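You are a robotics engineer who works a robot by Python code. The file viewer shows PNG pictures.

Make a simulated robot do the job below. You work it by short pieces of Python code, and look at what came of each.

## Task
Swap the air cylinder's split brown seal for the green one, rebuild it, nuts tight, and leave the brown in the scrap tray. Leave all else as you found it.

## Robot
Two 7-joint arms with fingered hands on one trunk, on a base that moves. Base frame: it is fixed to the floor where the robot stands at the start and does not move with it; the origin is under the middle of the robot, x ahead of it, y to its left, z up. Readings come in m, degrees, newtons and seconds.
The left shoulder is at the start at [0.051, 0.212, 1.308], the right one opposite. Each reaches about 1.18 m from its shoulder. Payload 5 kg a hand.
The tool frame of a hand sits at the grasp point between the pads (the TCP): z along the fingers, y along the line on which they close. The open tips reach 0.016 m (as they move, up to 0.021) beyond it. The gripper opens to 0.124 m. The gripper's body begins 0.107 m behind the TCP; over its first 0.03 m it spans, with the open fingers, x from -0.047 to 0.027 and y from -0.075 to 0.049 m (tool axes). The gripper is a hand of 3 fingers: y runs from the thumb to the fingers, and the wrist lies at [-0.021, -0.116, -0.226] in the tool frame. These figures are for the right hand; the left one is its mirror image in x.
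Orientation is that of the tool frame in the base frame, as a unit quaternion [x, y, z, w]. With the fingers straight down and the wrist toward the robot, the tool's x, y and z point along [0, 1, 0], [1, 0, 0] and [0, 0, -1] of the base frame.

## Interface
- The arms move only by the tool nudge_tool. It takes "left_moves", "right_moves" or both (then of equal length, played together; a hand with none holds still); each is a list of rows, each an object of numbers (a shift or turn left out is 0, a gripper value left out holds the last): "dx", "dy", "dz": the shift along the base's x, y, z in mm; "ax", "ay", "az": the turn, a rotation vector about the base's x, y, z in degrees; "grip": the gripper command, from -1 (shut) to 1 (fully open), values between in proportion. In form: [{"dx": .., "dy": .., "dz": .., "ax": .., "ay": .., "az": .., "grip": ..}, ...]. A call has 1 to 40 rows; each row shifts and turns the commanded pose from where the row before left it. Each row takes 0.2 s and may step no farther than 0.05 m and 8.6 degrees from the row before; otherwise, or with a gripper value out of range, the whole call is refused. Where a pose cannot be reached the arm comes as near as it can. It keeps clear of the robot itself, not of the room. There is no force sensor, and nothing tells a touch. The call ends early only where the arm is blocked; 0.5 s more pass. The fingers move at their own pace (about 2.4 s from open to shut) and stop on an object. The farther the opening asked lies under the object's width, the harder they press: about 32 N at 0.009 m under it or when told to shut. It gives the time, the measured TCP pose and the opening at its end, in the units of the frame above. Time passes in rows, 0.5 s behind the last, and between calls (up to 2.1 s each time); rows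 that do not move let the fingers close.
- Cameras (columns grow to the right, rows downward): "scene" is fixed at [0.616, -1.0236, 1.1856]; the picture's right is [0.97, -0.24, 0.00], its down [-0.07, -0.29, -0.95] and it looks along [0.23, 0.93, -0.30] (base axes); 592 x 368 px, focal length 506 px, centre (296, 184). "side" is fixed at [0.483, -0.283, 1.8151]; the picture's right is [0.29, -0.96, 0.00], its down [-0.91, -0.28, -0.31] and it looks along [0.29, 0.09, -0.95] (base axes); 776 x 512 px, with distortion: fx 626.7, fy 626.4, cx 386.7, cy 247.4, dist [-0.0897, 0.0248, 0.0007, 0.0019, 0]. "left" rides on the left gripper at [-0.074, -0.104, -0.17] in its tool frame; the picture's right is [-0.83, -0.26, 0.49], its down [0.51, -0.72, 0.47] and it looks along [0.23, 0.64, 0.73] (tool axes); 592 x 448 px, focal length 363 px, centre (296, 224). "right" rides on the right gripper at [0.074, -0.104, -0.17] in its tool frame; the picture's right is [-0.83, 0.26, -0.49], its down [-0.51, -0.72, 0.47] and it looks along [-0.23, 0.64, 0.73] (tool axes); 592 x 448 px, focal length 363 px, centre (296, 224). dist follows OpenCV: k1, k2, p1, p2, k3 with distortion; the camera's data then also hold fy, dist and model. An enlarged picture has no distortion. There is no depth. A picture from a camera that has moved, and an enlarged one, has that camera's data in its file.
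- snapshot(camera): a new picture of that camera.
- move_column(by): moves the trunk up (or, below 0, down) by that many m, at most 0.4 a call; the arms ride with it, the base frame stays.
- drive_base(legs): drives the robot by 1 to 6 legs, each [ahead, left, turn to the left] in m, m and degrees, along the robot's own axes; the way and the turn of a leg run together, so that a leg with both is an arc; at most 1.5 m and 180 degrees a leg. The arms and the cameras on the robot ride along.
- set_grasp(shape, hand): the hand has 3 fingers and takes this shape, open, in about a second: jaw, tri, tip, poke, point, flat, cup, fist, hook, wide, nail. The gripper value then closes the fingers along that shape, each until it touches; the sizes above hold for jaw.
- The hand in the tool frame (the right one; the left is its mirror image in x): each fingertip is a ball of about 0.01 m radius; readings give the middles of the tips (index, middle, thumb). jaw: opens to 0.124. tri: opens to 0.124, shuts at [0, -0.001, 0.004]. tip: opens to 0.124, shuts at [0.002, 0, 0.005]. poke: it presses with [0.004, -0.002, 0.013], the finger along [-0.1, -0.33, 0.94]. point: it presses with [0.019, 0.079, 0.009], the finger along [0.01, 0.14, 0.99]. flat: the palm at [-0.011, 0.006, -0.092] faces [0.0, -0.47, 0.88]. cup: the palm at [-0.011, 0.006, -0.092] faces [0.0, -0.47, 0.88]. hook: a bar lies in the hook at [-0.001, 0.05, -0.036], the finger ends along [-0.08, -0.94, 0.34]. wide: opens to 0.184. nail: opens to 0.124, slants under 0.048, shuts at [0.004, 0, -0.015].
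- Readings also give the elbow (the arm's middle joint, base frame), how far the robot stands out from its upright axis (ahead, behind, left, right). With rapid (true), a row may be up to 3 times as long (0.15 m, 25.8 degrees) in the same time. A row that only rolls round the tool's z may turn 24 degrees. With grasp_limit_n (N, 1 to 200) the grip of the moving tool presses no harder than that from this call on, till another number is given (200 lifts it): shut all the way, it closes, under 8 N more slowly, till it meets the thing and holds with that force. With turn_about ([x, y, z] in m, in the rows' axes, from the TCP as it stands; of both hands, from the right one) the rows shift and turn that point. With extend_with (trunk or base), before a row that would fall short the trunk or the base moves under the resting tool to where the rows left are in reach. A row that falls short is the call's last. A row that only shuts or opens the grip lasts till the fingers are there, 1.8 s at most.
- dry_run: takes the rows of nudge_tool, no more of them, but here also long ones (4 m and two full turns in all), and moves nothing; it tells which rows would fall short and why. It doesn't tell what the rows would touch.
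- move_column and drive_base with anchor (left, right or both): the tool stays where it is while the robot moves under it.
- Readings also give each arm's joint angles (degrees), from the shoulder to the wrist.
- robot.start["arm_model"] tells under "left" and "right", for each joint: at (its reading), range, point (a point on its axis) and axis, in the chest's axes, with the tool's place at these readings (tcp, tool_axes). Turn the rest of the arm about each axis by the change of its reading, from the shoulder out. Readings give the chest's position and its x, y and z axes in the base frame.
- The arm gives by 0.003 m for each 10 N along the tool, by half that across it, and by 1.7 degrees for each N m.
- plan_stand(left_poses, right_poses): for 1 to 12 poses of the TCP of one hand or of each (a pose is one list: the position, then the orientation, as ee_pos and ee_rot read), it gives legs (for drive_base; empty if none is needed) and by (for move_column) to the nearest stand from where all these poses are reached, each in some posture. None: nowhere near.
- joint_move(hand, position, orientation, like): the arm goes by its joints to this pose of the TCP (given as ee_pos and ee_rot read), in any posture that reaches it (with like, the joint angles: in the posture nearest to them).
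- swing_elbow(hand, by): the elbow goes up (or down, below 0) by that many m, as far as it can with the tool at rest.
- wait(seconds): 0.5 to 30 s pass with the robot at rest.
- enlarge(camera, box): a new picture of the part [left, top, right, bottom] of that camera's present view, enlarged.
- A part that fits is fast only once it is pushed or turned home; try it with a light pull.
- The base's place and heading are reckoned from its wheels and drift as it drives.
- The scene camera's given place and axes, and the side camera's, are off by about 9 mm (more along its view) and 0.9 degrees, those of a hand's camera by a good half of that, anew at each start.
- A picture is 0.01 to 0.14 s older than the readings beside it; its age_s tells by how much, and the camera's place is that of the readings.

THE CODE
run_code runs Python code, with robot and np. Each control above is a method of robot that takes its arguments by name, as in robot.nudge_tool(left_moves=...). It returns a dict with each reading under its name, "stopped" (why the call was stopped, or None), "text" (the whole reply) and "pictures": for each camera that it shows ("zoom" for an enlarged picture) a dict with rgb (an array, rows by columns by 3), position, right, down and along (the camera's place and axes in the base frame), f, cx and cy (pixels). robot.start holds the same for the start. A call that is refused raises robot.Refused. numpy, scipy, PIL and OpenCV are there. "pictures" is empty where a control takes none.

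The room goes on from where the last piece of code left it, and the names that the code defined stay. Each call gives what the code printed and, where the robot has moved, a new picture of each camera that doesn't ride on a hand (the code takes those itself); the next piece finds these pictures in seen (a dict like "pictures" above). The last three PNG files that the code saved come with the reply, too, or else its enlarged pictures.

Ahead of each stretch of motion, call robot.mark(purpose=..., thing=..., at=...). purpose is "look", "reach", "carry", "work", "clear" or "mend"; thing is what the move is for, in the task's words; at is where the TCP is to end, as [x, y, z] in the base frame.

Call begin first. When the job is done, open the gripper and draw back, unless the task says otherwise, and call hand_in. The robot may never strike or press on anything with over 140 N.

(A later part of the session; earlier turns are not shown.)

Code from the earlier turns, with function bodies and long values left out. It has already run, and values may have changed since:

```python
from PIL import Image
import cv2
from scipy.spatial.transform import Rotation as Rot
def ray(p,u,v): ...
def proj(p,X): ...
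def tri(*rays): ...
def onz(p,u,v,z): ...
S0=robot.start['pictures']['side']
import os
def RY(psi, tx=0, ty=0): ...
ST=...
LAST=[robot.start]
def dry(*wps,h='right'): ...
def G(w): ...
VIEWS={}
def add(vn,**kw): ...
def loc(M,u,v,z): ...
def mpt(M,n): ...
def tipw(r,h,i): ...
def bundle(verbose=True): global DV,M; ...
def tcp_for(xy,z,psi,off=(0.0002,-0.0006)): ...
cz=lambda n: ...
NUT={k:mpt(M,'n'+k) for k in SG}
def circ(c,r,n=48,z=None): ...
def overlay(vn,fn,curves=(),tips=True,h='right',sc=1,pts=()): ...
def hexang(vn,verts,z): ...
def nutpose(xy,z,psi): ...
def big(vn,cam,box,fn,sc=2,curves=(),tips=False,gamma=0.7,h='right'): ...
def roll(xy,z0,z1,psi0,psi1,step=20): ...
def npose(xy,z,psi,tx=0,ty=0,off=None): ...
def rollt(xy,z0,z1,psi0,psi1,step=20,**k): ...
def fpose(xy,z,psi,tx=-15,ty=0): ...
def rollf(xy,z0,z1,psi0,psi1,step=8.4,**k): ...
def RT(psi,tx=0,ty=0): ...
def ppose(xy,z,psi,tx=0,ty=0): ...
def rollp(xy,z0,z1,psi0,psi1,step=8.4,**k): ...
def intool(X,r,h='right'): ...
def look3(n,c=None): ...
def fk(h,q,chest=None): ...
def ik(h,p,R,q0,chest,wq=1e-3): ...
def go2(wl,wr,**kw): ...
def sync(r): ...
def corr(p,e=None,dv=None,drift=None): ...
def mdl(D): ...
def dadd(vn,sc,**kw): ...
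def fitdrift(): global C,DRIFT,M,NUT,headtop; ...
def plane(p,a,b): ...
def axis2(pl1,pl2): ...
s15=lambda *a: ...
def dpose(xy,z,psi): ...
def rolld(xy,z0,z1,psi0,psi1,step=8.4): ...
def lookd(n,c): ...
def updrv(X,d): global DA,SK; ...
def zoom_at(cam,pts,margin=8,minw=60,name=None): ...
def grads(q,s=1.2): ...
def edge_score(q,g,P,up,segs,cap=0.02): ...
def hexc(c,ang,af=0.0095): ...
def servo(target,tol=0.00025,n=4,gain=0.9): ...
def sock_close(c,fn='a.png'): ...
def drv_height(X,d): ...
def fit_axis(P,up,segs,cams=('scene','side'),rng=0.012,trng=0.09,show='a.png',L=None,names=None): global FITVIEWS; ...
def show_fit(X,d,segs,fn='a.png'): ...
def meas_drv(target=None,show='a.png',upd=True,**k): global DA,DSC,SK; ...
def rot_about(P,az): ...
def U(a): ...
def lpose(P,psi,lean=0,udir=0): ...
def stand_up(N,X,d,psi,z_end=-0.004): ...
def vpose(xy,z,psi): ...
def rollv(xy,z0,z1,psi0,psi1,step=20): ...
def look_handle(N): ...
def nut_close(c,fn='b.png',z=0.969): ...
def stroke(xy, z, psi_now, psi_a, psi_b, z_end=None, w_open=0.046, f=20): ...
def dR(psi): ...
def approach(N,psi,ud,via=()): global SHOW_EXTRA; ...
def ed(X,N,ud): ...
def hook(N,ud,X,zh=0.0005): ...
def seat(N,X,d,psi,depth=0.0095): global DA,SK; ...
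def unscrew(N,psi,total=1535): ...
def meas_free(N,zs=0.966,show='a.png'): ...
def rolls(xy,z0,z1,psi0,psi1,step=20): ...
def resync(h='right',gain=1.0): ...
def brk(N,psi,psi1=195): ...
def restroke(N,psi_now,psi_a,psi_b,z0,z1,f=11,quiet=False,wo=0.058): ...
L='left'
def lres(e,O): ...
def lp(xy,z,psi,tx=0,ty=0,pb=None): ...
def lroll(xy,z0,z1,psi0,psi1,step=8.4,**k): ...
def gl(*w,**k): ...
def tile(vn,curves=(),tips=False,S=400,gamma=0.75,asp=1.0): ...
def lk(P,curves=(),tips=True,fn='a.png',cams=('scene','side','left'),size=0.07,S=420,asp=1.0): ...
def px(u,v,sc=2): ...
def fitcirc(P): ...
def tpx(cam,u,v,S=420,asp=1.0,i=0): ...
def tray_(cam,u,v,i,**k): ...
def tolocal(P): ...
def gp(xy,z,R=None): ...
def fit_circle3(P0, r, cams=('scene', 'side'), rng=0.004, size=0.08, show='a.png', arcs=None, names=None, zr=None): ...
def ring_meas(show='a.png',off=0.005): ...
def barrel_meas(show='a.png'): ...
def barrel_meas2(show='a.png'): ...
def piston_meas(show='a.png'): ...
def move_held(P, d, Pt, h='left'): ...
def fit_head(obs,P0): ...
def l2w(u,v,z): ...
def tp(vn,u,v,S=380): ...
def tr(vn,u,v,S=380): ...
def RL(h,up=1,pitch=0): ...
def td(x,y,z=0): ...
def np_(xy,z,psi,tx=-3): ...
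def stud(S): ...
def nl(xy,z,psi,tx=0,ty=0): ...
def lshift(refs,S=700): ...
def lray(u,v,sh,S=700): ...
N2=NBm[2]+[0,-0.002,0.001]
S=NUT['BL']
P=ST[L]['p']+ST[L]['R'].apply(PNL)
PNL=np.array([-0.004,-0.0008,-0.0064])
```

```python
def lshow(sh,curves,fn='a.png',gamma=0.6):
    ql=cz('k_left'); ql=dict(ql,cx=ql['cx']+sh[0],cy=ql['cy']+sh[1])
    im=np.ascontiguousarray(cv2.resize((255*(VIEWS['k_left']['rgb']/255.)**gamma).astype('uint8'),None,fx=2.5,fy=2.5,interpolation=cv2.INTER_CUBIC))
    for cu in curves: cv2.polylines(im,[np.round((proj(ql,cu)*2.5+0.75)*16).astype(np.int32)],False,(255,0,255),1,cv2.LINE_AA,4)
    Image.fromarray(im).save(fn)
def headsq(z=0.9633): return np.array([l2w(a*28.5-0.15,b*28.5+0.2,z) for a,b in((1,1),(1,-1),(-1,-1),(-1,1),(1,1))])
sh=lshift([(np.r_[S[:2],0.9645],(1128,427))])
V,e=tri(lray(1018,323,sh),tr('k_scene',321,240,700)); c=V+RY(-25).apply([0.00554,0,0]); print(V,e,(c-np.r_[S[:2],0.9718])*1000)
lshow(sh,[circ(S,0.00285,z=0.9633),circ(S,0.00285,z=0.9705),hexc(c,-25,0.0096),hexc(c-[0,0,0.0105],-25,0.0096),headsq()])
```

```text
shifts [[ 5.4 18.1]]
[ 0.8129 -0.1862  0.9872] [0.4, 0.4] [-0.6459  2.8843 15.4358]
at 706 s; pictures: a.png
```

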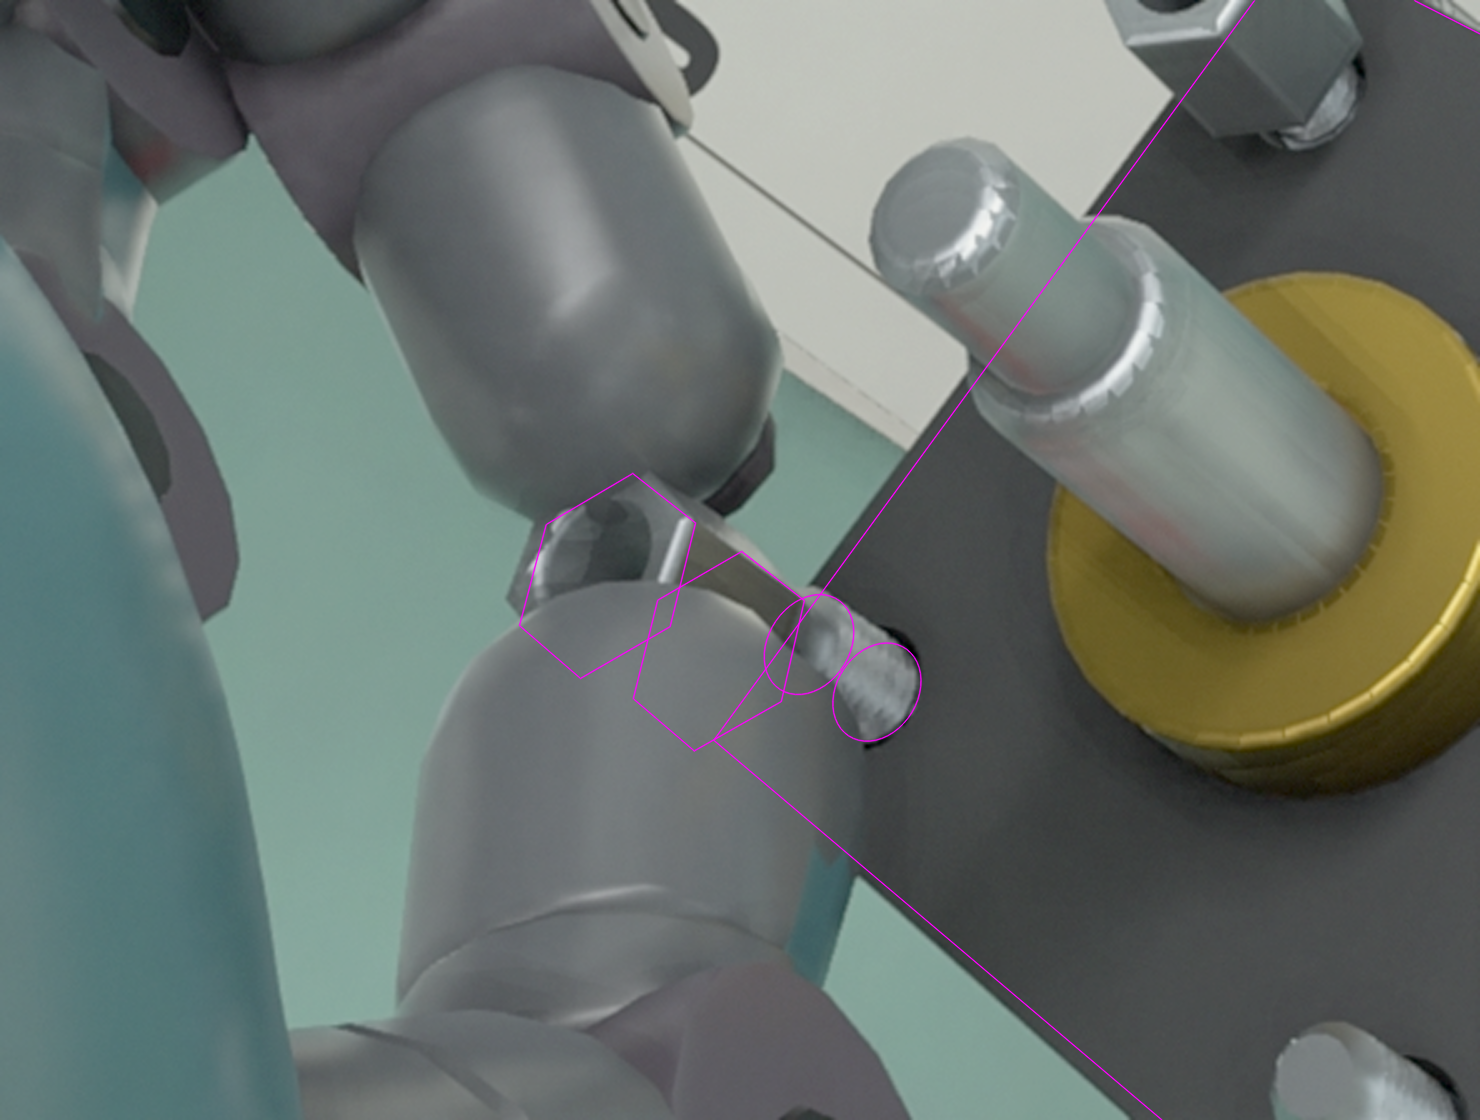

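```python
gl(dict(d=[0.0007,-0.0024,-0.002],n=2))
lk(np.r_[S[:2],0.975],stud(S),size=0.05,S=700,cams=('scene','left'),tips=False)
```

```text
t=706.4 pos=[ 0.8193 -0.1824  0.9675] err_mm=[ 0.0367  0.8849 -1.1506] yaw=-24.9 roterr=[0.1  0.07 0.09] w=0.0061 stopped=None
   tips [[-5.7, 12.6, -14.9], [13.5, -3.7, -68.4], [-3.3, -15.6, -16.4]]
at 706 s; pictures: scene, side, a.png
```

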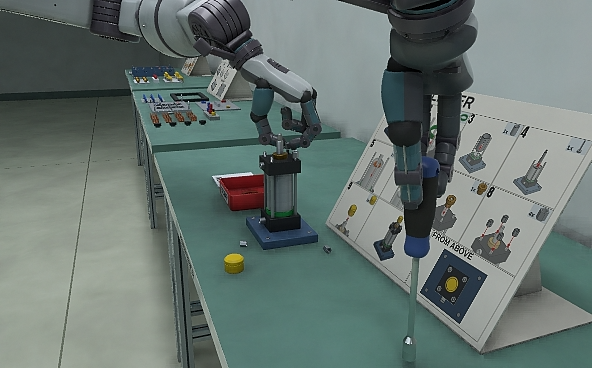

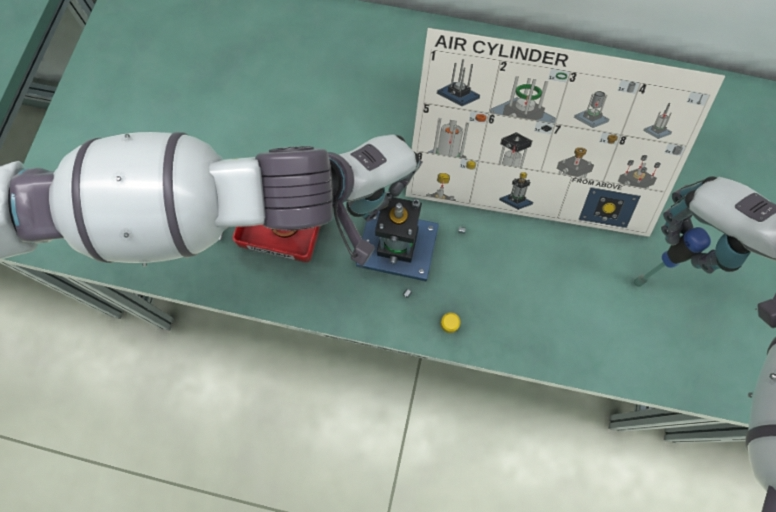

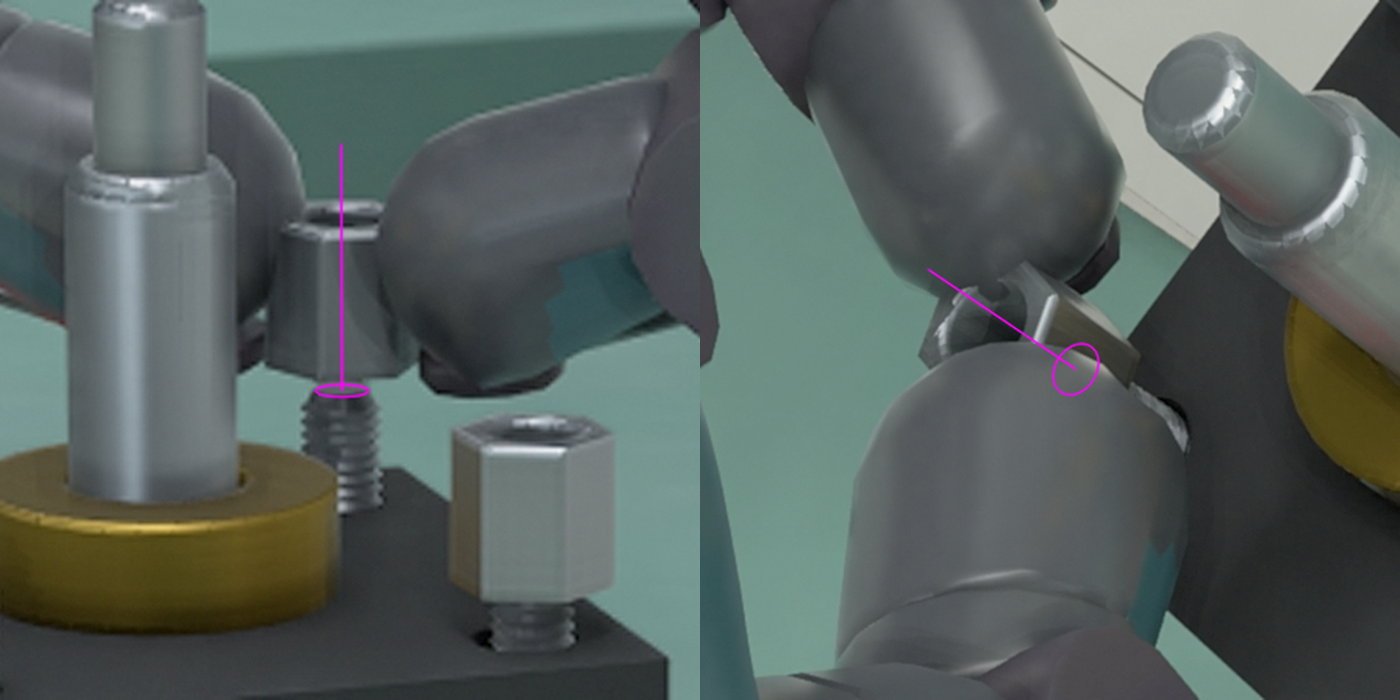

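```python
sh=np.array([1.0,19.0])*VIEWS['k_left']['f']/ (VIEWS['k_left']['f']/1.2)
for nm,a,b in(('top',(1057,294),(318,236)),('bottom',(1140,355),(318,381))):
    V,e=tri(lray(*a,sh),tr('k_scene',*b,700)); c=V+RY(-25).apply([0.00554,0,0]); print(nm,V,e,(c-np.r_[S[:2],0.9718])*1000)
lshow(sh,[circ(S,0.00285,z=0.9633),hexc(c,-25,0.0096),hexc(c+[0,0,0.0105],-25,0.0096),headsq()])
```

```text
top [ 0.8127 -0.1899  0.9846] [0.1, 0.1] [-0.7867 -0.8374 12.8274]
bottom [ 0.8127 -0.1898  0.974 ] [0.1, 0.1] [-0.83   -0.7725  2.1576]
at 706 s; pictures: a.png
```

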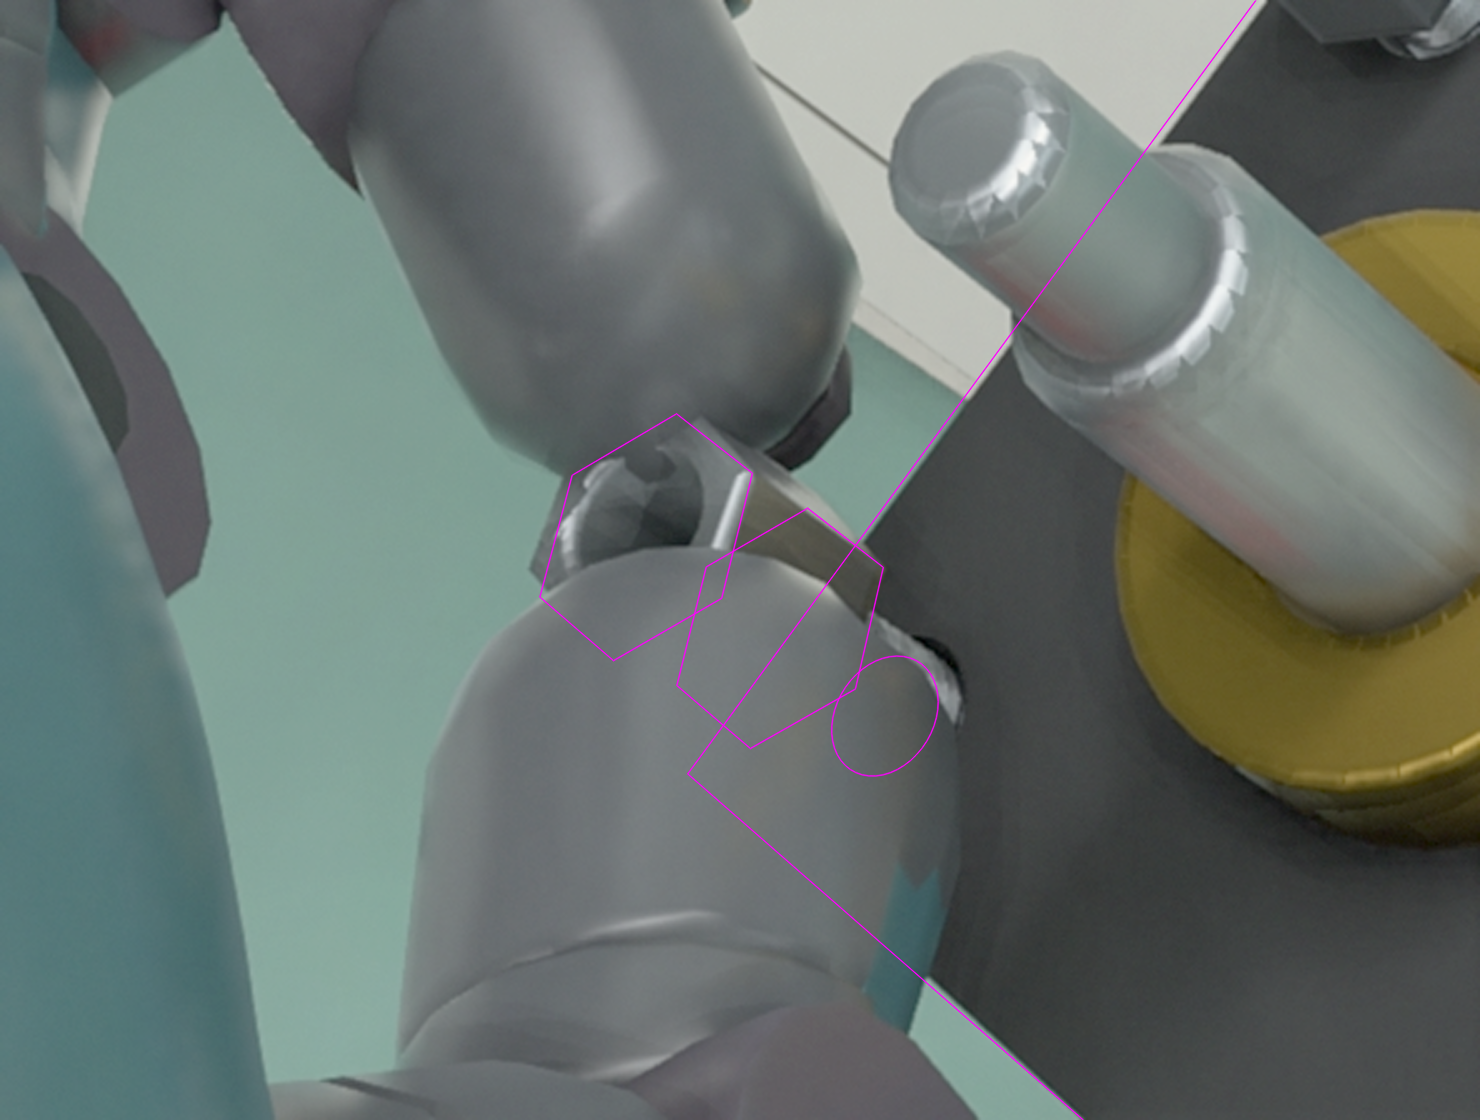

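```python
gl(dict(d=[0.0001,0,-0.0078],n=4))
lk(np.r_[S[:2],0.973],stud(S),size=0.05,S=700,cams=('scene','left'),tips=False)
```

```text
t=707.5 pos=[ 0.8202 -0.1833  0.9605] err_mm=[ 0.8367 -0.0151 -0.3506] yaw=-25.0 roterr=[ 0.16 -0.02 -0.  ] w=0.0048 stopped=None
   tips [[-6.3, 9.9, -14.7], [12.8, -2.0, -68.8], [-2.6, -16.2, -16.4]]
at 707 s; pictures: scene, side, a.png
```

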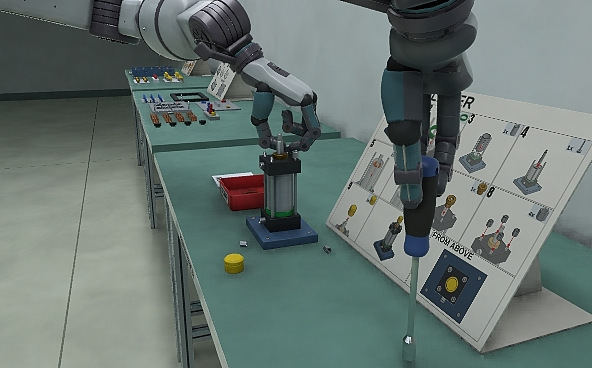

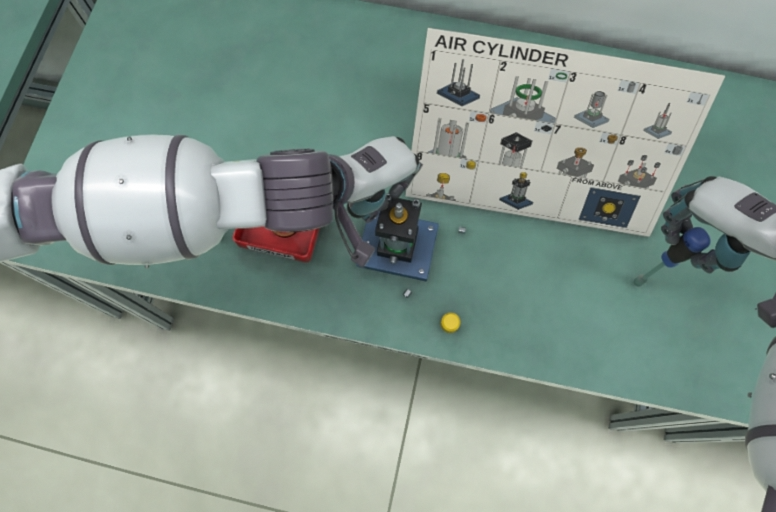

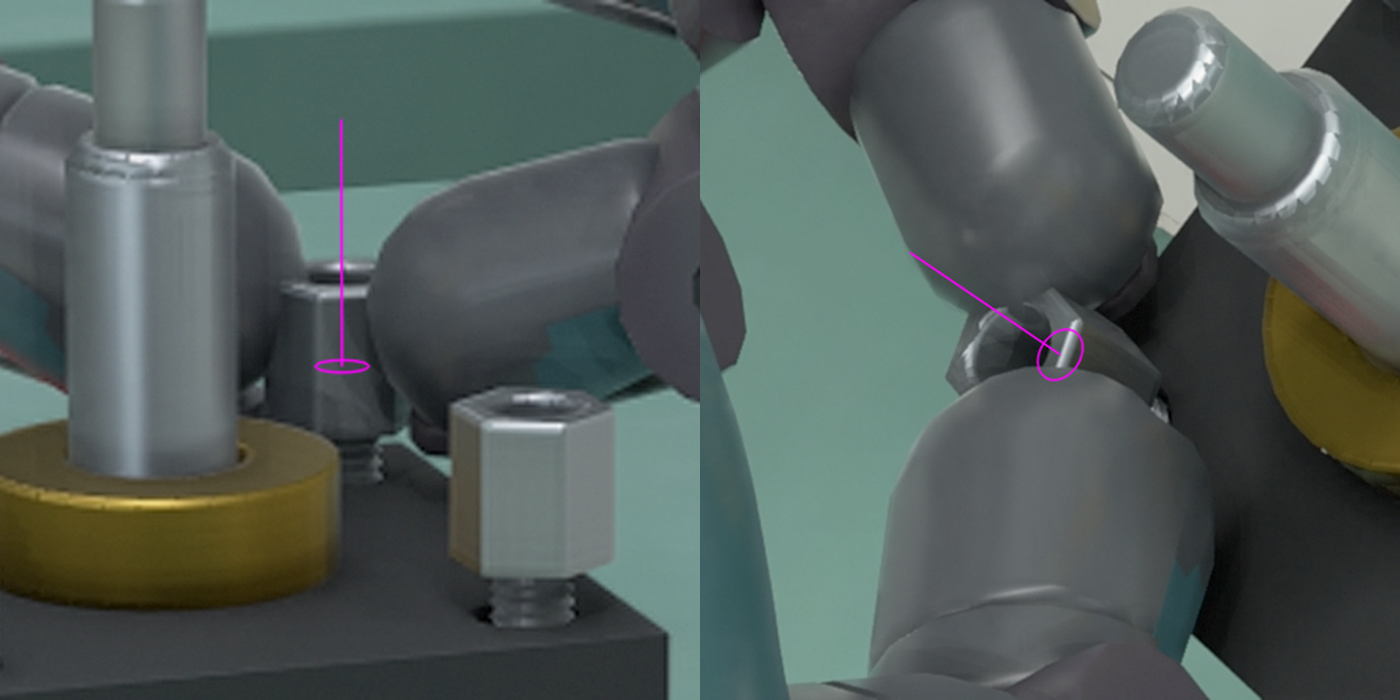

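```python
PB=onz(corr(dict(S0,cam='side')),407,293,0.827); PA=np.array([0.855,-0.302,0.827]); print(PB)
rows=[]
for cam in ('side','scene'):
    rows.append(np.hstack([tile(zoom_at(cam,[P],margin=1,minw=30 if cam=='side' else 34,name=f'ly{i}_{cam}'),[],S=450) for i,P in enumerate((PA,PB))]))
Image.fromarray(np.vstack(rows)).save('a.png')
```

```text
[ 0.7238 -0.2454  0.827 ]
at 707 s; pictures: a.png
```

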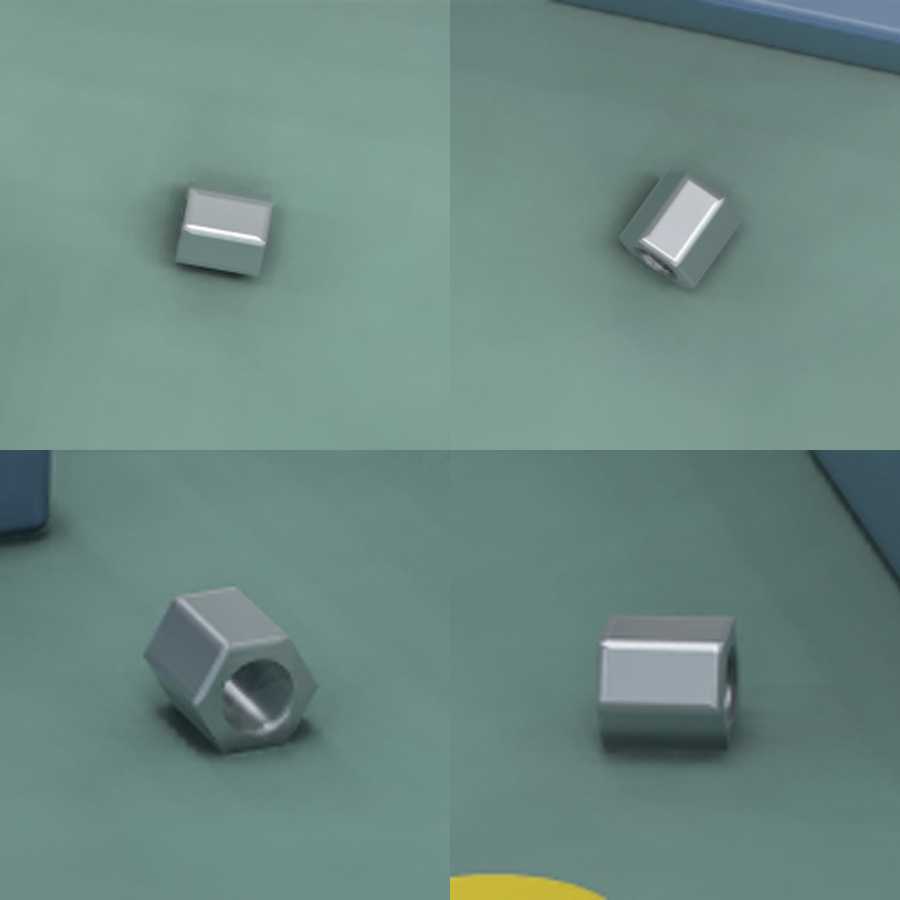

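```python
def lyfit(i,prs):
    Ps=[tri(tr(f'ly{i}_side',*a,450),tr(f'ly{i}_scene',*b,450))[0] for a,b in prs]; c=np.mean(Ps,0); d=(Ps[1]-Ps[0]+Ps[3]-Ps[2]); print(c,np.degrees(np.arctan2(d[1],d[0]))); return c
NA=lyfit(0,[((184,228),(175,599)),((268,241),(227,646)),((189,187),(235,588)),((273,200),(289,637))])
NBb=lyfit(1,[((677,262),(600,643)),((724,199),(722,643)),((641,238),(612,617)),((688,176),(737,617))])
PLY=np.array([-0.004,-0.0008,-0.011])   # middle of a lying nut in the nail pinch
def lv(xy,z,h,up,pb=None,t=90):
    R=RT(h+90*up,0,0)*Rot.from_euler('y',-up*t,degrees=True); return dict(p=np.r_[xy[:2],z]-R.apply(PLY if pb is None else pb),R=R)
print(lv(NUT['FR'],0.98,30,-1)['R'].as_matrix().round(2),RL(30,-1).as_matrix().round(2))
dry(nl(NUT['BL'],1.025,-25),nl([0.85,-0.29],1.0,0),nl(NA,0.8225,7),nl(NA,0.87,7),lv([0.80,-0.33],0.95,70,-1,t=25),lv([0.76,-0.28],0.99,45,-1,t=60),lv(NUT['FR'],0.99,30,-1),lv(NUT['FR'],0.972,30,-1),h='left')
```

```text
[ 0.855  -0.3019  0.8322] -83.00499737272278
[ 0.7237 -0.2462  0.832 ] -18.59480367115167
[[ 0.    0.5   0.87]
 [ 0.   -0.87  0.5 ]
 [ 1.    0.   -0.  ]] [[ 0.    0.5   0.87]
 [ 0.   -0.87  0.5 ]
 [ 1.    0.    0.  ]]
every row is in reach
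left fingertips at the last pose, as now bent (base frame): [[0.78, -0.241, 0.968], [0.727, -0.257, 0.987], [0.766, -0.219, 0.972]]
at 707 s; pictures: scene, side
```

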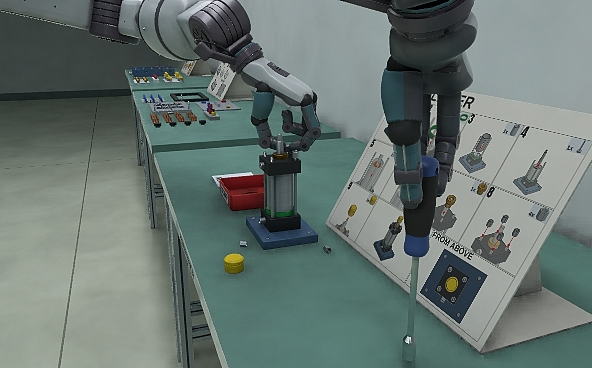

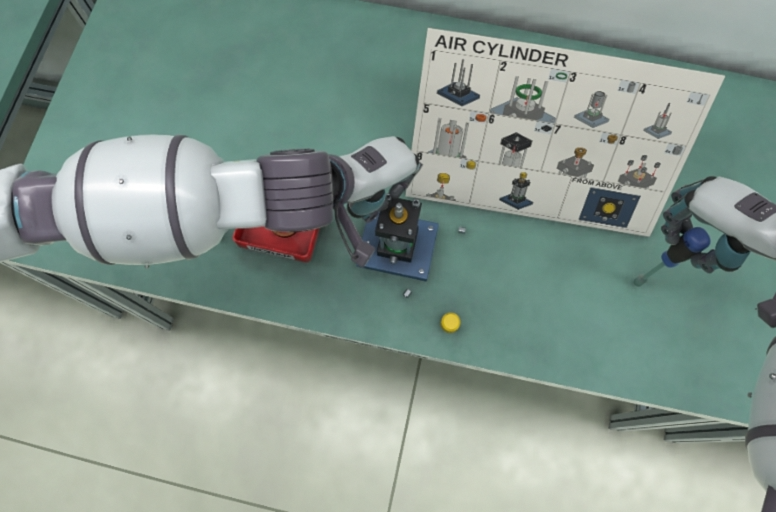

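```python
robot.mark(purpose='clear',thing='nut',at=[float(S[0]),float(S[1]),1.015])
gl(dict(g=G(0.018)),dict(d=[0,0,0.008]),dict(d=[0,0,0.016]),quiet=True)
NAa=NA+[0,-0.0018,0]
robot.mark(purpose='mend',thing='nut',at=[0.855,-0.30,0.817])
gl(nl([S[0]+0.002,S[1]-0.002],1.022,-20,-3),nl([0.835,-0.26],1.018,-5,-4),nl([0.85,-0.30],0.96,7,-5),nl([NAa[0]-0.002,NAa[1]],0.87,7,-5),dict(**nl([NAa[0]-0.0015,NAa[1]],0.838,7,-5),n=3))
lk(np.r_[NAa[:2],0.834],[],size=0.06,S=600,cams=('scene','left'),fn='b.png')
big('h1','scene',[280,200,380,262],'a.png',sc=2,h='left')
```

```text
t=712.4 pos=[ 0.8548 -0.3004  0.8302] err_mm=[ 0.4707 -0.7878 -1.4941] yaw=6.8 roterr=[ 0.1   0.05 -0.18] w=0.0181 stopped=None
   tips [[-4.8, 19.3, -14.7], [13.1, -3.3, -57.1], [-1.9, -20.2, -16.8]]
at 712 s; pictures: scene, side, b.png, a.png
```

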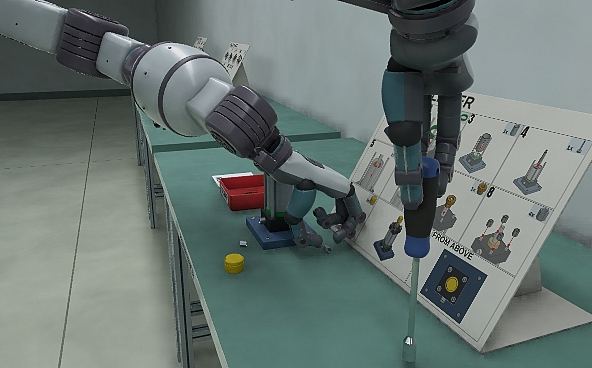

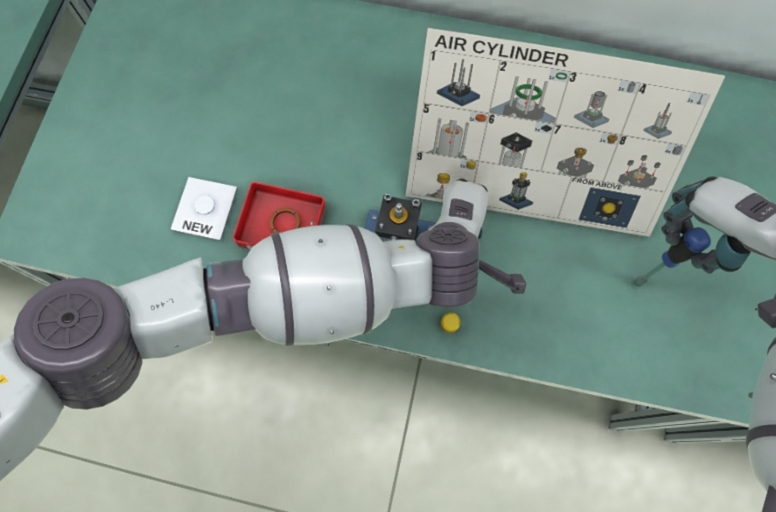

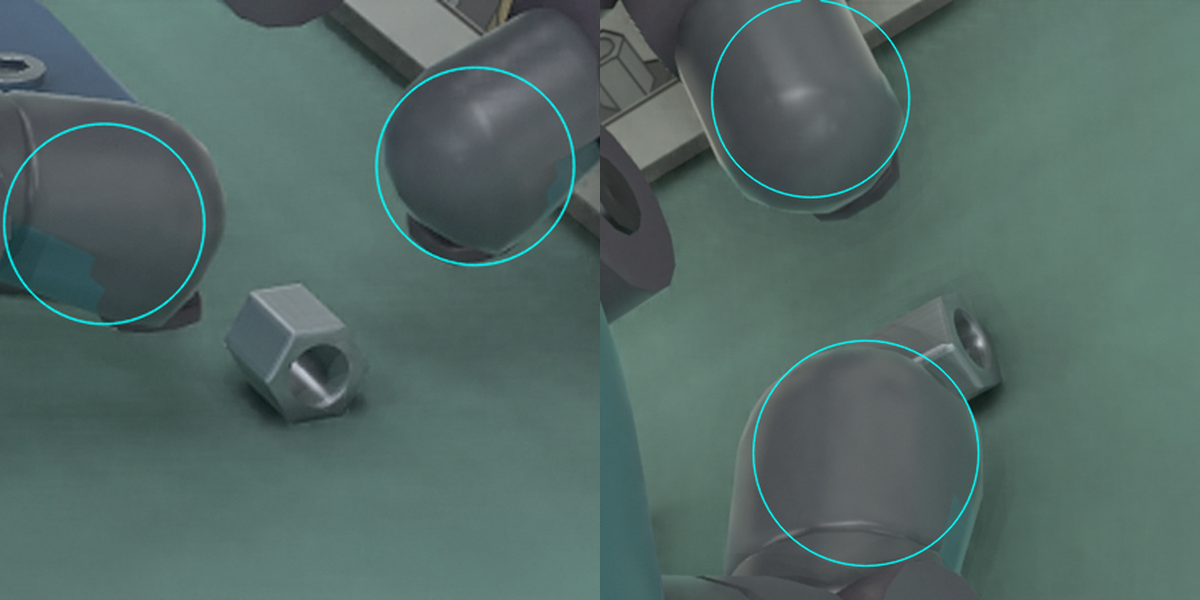

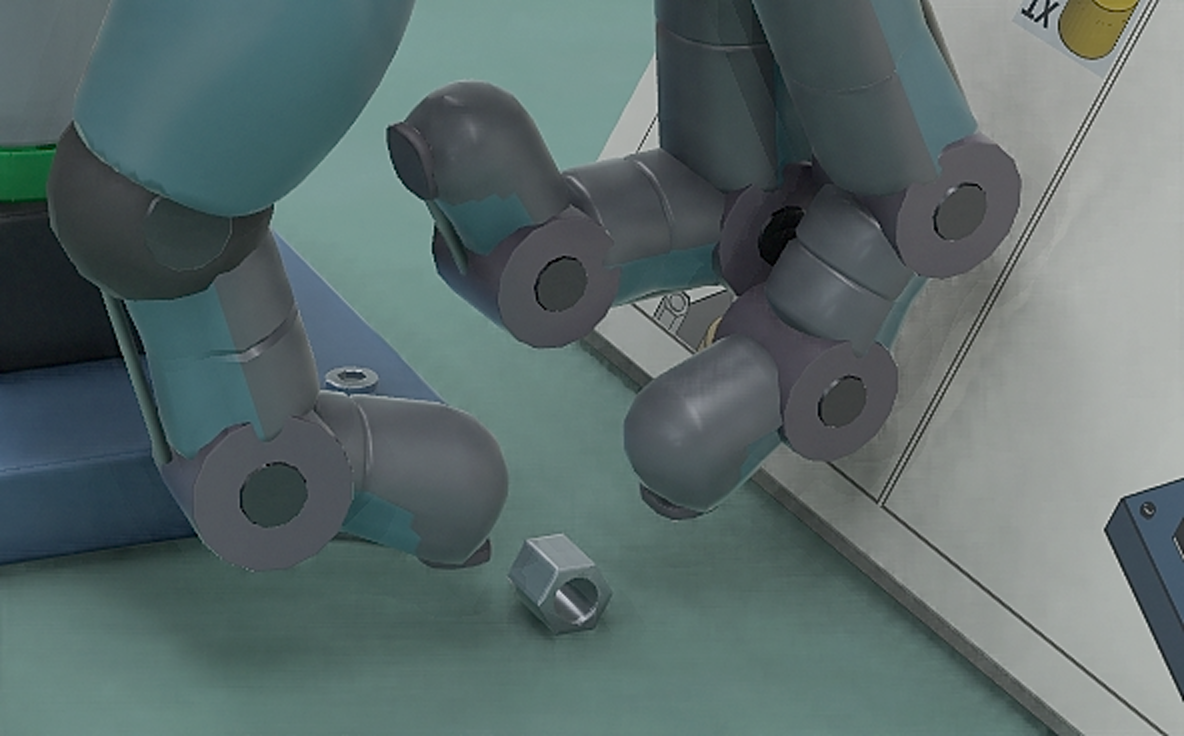

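```python
r=LAST[0]; I=tipw(r,'left',0); T=tipw(r,'left',2); Rm=Rot.from_quat(r['left_ee_rot'])
shl=np.array(tp('k_left',800,113,600))-proj(cz('k_left'),I)[0]; sht=np.array(tp('k_left',855,461,600))-proj(cz('k_left'),T)[0]; print(shl,sht)
sh=(shl+sht)/2
# scene: fingers seen 1.5 mm right of the readings
X,e=tri(lray(971,342,sh,600),ray(cz('k_scene'),*tp('k_scene',319-15,375+8,600))); cN=X+np.r_[U(97)[:2],0]*0.00555
print(cN,e,'rel ball mid (level axes)',RY(7).inv().apply(cN-(I+T)/2)*1000)
B=np.array([[0.889,-0.187,0.824],[0.941,-0.602,0.824],[1.034,-0.167,1.087],[1.09,-0.582,1.087]]); c=B.mean(0); n=np.linalg.svd(B-c)[2][2]; n*=-np.sign(n[0]); print('n',n)
def onpl(o,d,P,n): return o+d*((P-o)@n)/(d@n)
for nm,uv,rr in(('PIP',(960,210),10.3),('DIP',(841,401),9),('thumb',(274,495),11)):
    o,d=ray(cz('h1'),*px(*uv)); P=onpl(o,d,(I if nm!='thumb' else T)+Rm.apply([-0.008,0,0]),Rm.apply([1,0,0])); print(nm,P,'gap',(P-c)@n*1000-rr,'height',(P[2]-0.8225)*1000-rr)
o,d=ray(cz('h1'),*px(900,600)); print('foot of the board',onz(cz('h1'),*px(900,608),0.8225),(onz(cz('h1'),*px(900,608),0.8225)-c)@n*1000)
```

```text
[-7.5305 11.0313] [-7.8485  6.1259]
[ 0.8526 -0.303   0.8268] [0.5, 0.5] rel ball mid (level axes) [ 1.0313 -0.635  18.9986]
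n [-0.8637 -0.1124  0.4913]
PIP [ 0.9107 -0.3067  0.8801] gap 11.116861914210528 height 47.295243285344824
DIP [ 0.8934 -0.3087  0.854 ] gap 14.793798927497889 height 22.499791567518585
thumb [ 0.8097 -0.3158  0.8518] gap 84.75583844832528 height 18.28356070983751
foot of the board [ 0.9024 -0.3111  0.8225] 0.7414929641777918
at 712 s; pictures: none, as the robot has not moved
```

```python
gl(dict(d=RY(7).apply([0.0008,-0.0010,0.006])),dict(d=[0,0,-0.0085],n=3))
lk(np.r_[NAa[:2],0.830],[],size=0.05,S=600,cams=('scene','left'),tips=False)
```

```text
t=713.6 pos=[ 0.8536 -0.2996  0.816 ] err_mm=[ 0.3607 -0.66   -1.1941] yaw=6.8 roterr=[-0.06  0.04 -0.18] w=0.0183 stopped=None
   tips [[-4.8, 19.3, -14.7], [13.1, -3.3, -57.1], [-2.1, -19.7, -16.3]]
at 714 s; pictures: scene, side, a.png
```

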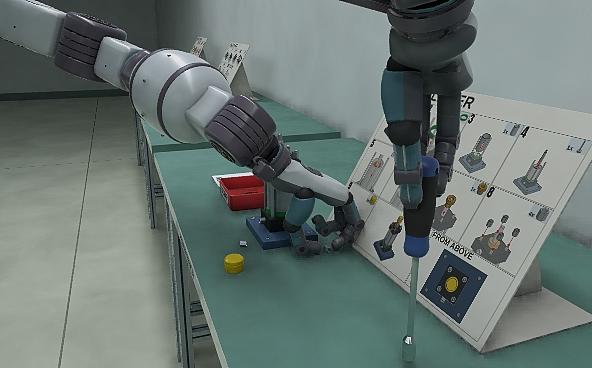

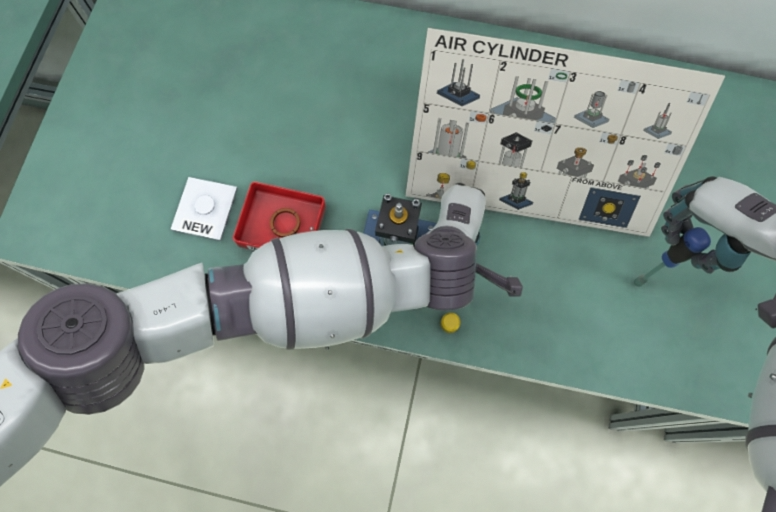

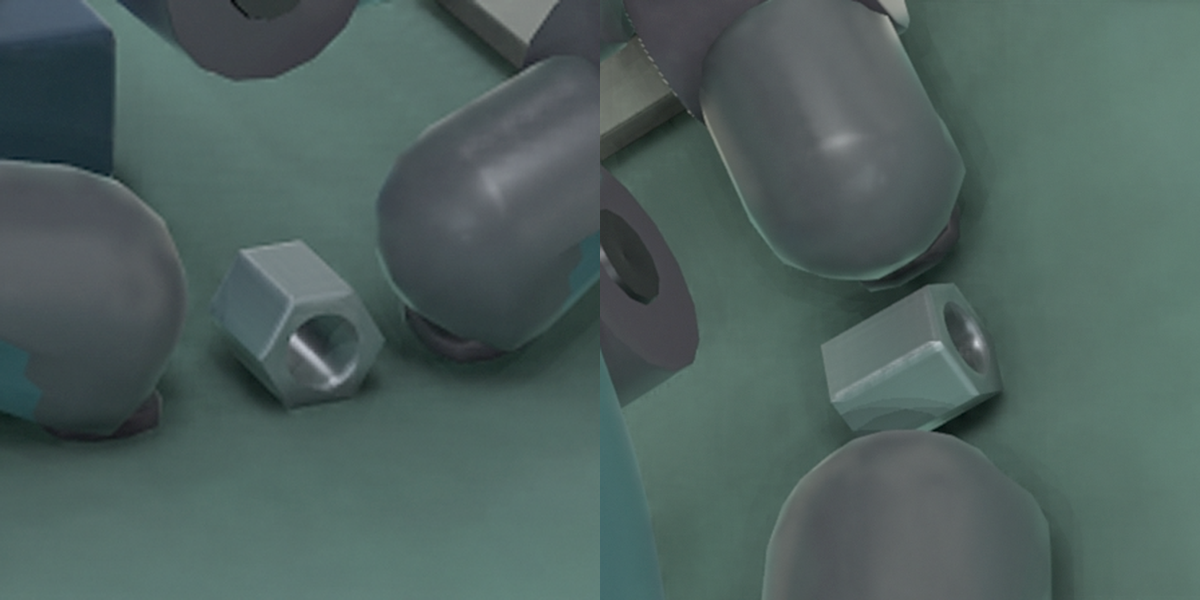

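```python
S=NUT['FR']
robot.mark(purpose='carry',thing='nut',at=[float(S[0])+0.01,float(S[1])+0.006,0.977])
gl(dict(d=RY(7).apply([0,0.0007,-0.0008])),quiet=True) if False else None
gl(dict(d=[0.0007,0.0001,-0.0008]),dict(g=-1),grasp_limit_n=5)
lk(np.r_[NAa[:2],0.830],[],size=0.04,S=600,cams=('scene','left'),tips=False,fn='b.png')
gl(dict(d=[0,0,0.008]))
lk(np.r_[NAa[:2],0.836],[],size=0.04,S=600,cams=('scene','left'),tips=False)
Image.fromarray(np.vstack([np.asarray(Image.open(f)) for f in('b.png','a.png')])).save('a.png'); os.remove('b.png')
```

```text
t=714.8 pos=[ 0.8553 -0.2998  0.8132] err_mm=[ 1.3607 -0.96   -3.1941] yaw=6.8 roterr=[-0.06  0.04 -0.18] w=0.0065 stopped=None
   tips [[-5.8, 10.4, -15.3], [13.2, -4.7, -60.2], [-3.0, -14.8, -17.7]]
t=715.5 pos=[ 0.8539 -0.2973  0.8215] err_mm=[-0.0393  1.54   -2.8941] yaw=6.8 roterr=[ 0.03 -0.03 -0.18] w=0.005 stopped=None
   tips [[-6.4, 9.3, -15.0], [12.1, -3.8, -68.6], [-2.4, -13.8, -18.2]]
at 715 s; pictures: scene, side, a.png
```

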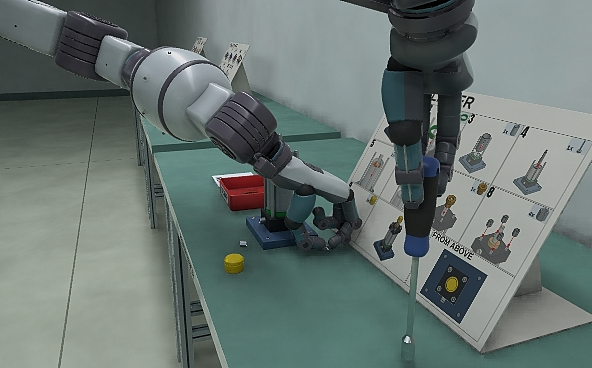

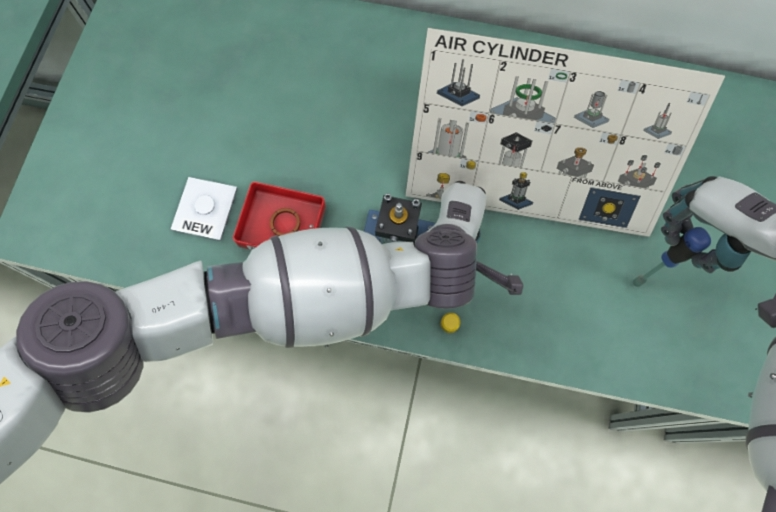

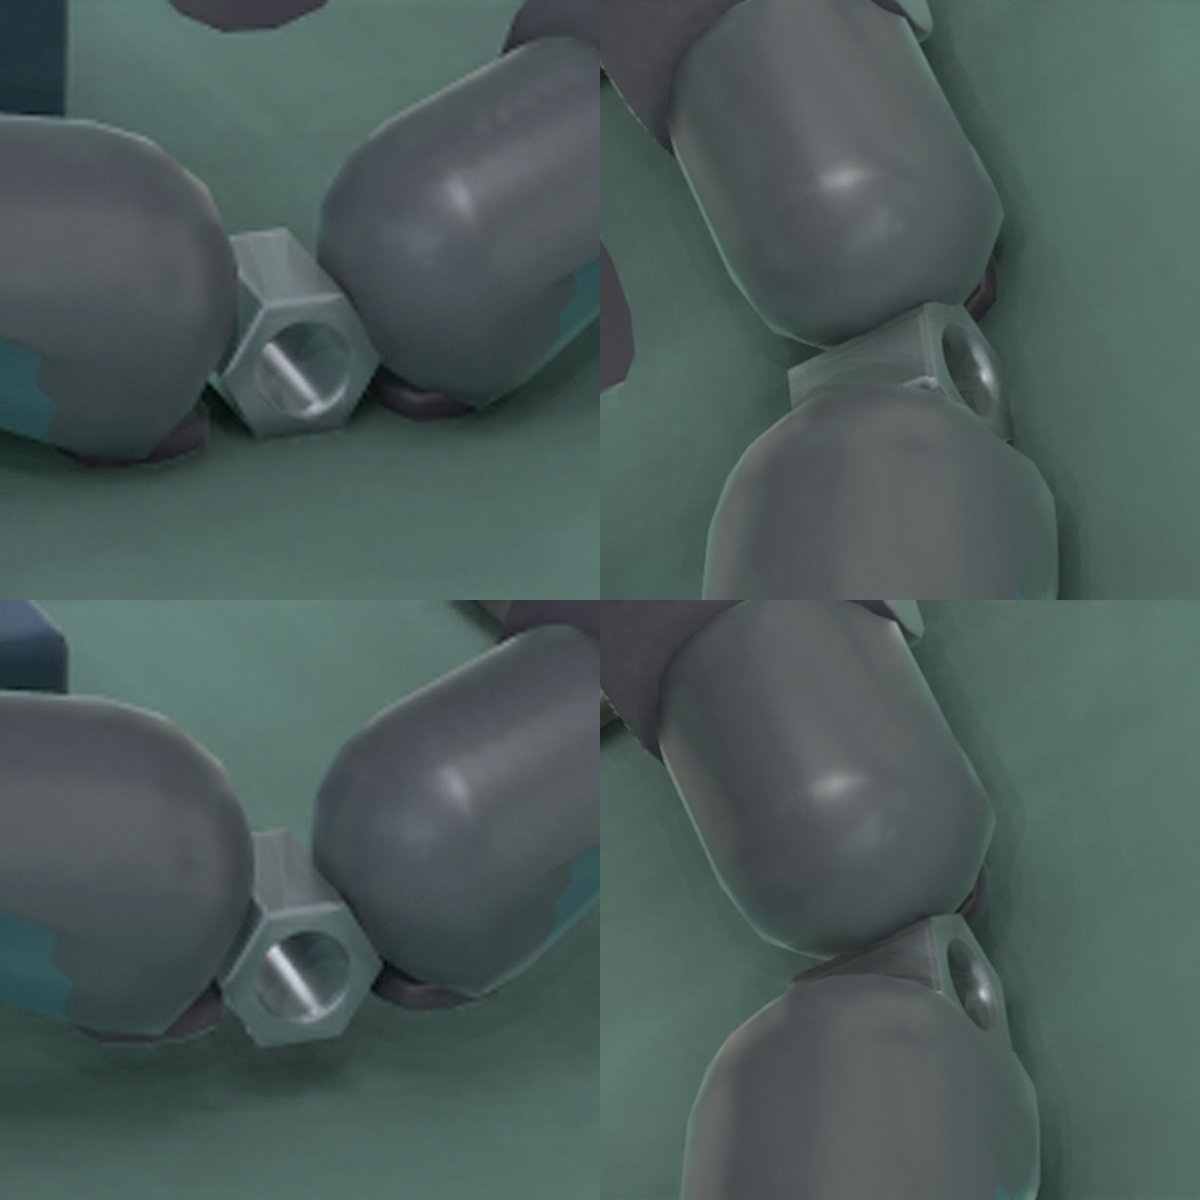

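```python
PLY=np.array([-0.004,-0.0015,-0.009])
gl(dict(d=[-0.002,0,0.008]),lv([0.835,-0.315],0.855,95,-1,t=0),lv([0.81,-0.33],0.865,85,-1,t=6))
P=ST[L]['p']+ST[L]['R'].apply(PLY)
lk(P,[],size=0.04,S=600,cams=('scene','left'),tips=False)
```

```text
t=716.7 pos=[ 0.8121 -0.3263  0.8535] err_mm=[ 0.177  -1.0694 -2.9674] yaw=-4.9 roterr=[0.17 0.09 0.13] w=0.005 stopped=None
   tips [[-6.4, 9.3, -15.0], [12.1, -3.8, -68.6], [-2.4, -13.8, -18.2]]
at 717 s; pictures: scene, side, a.png
```

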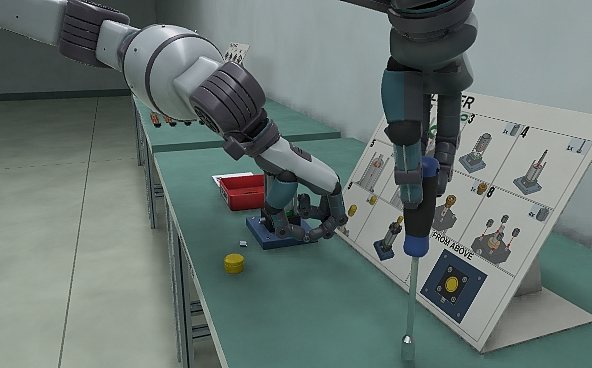

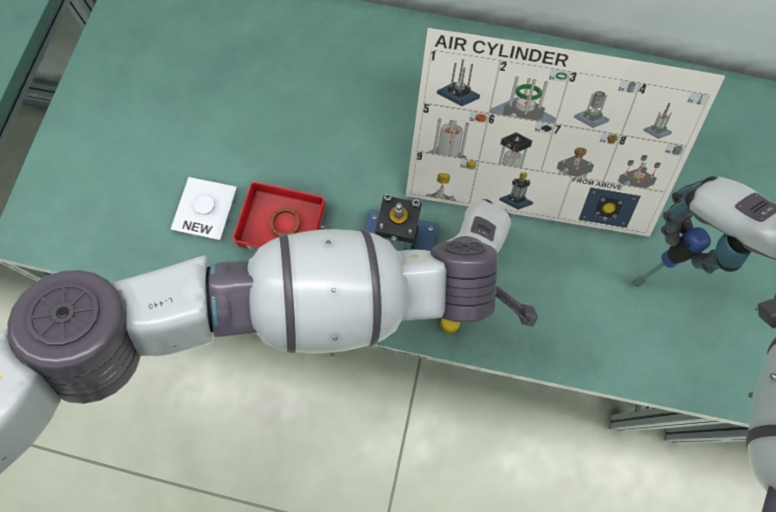

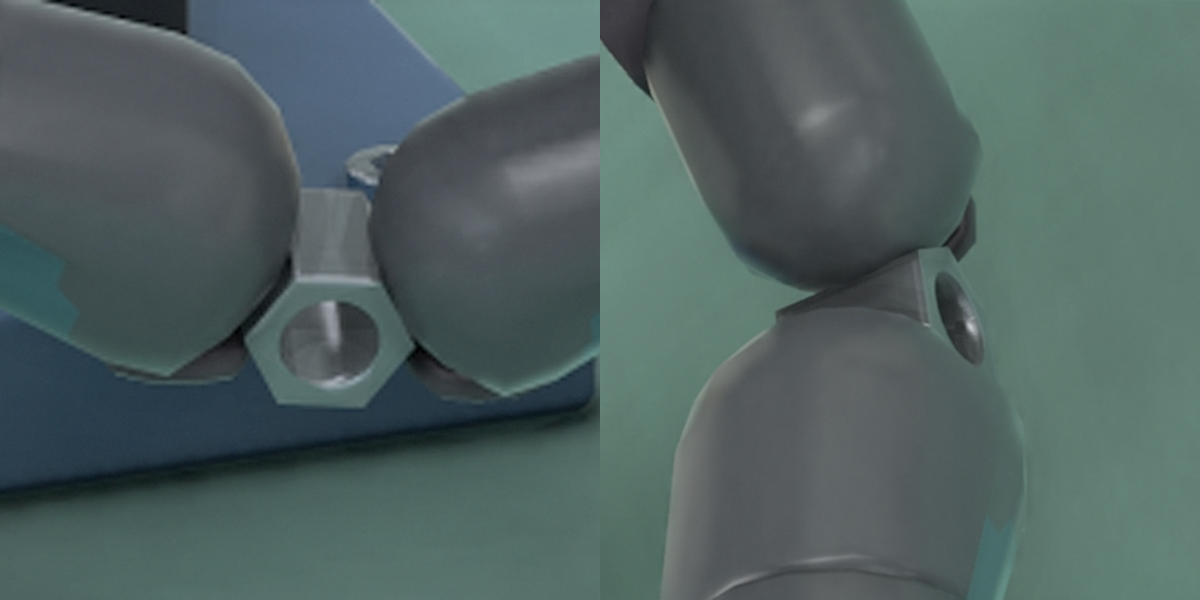

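```python
r=LAST[0]; I=tipw(r,'left',0); T=tipw(r,'left',2); Rm=Rot.from_quat(r['left_ee_rot']); pm=np.array(r['left_ee_pos'])
fl=VIEWS['k_left']['f']; print(fl)
sh=np.array([-0.0024,0.0036])*fl
Ps={}
for nm,a,b in(('centre',(959,317),(329,343)),('nI',(919,249),(378,280)),('nT',(927,325),(293,278)),('fI',(776,314),(364,191))):
    X,e=tri(lray(*a,sh,600),ray(cz('k_scene'),*tp('k_scene',b[0]-25,b[1],600))); Ps[nm]=X; print(nm,(Rm.inv().apply(X-pm)*1000).round(1),e)
d=Rm.inv().apply(Ps['fI']-Ps['nI']); print(np.linalg.norm(d),d/np.linalg.norm(d))
```

```text
2259.0
centre [ -6.   -2.8 -10.1] [0.6, 0.6]
nI [ -6.7   0.2 -15. ] [0.6, 0.6]
nT [ -5.9  -5.4 -15.1] [0.6, 0.6]
fI [  4.3   1.2 -15.5] [0.7, 0.7]
0.011092433325631253 [ 0.995   0.0905 -0.0422]
at 717 s; pictures: none, as the robot has not moved
```

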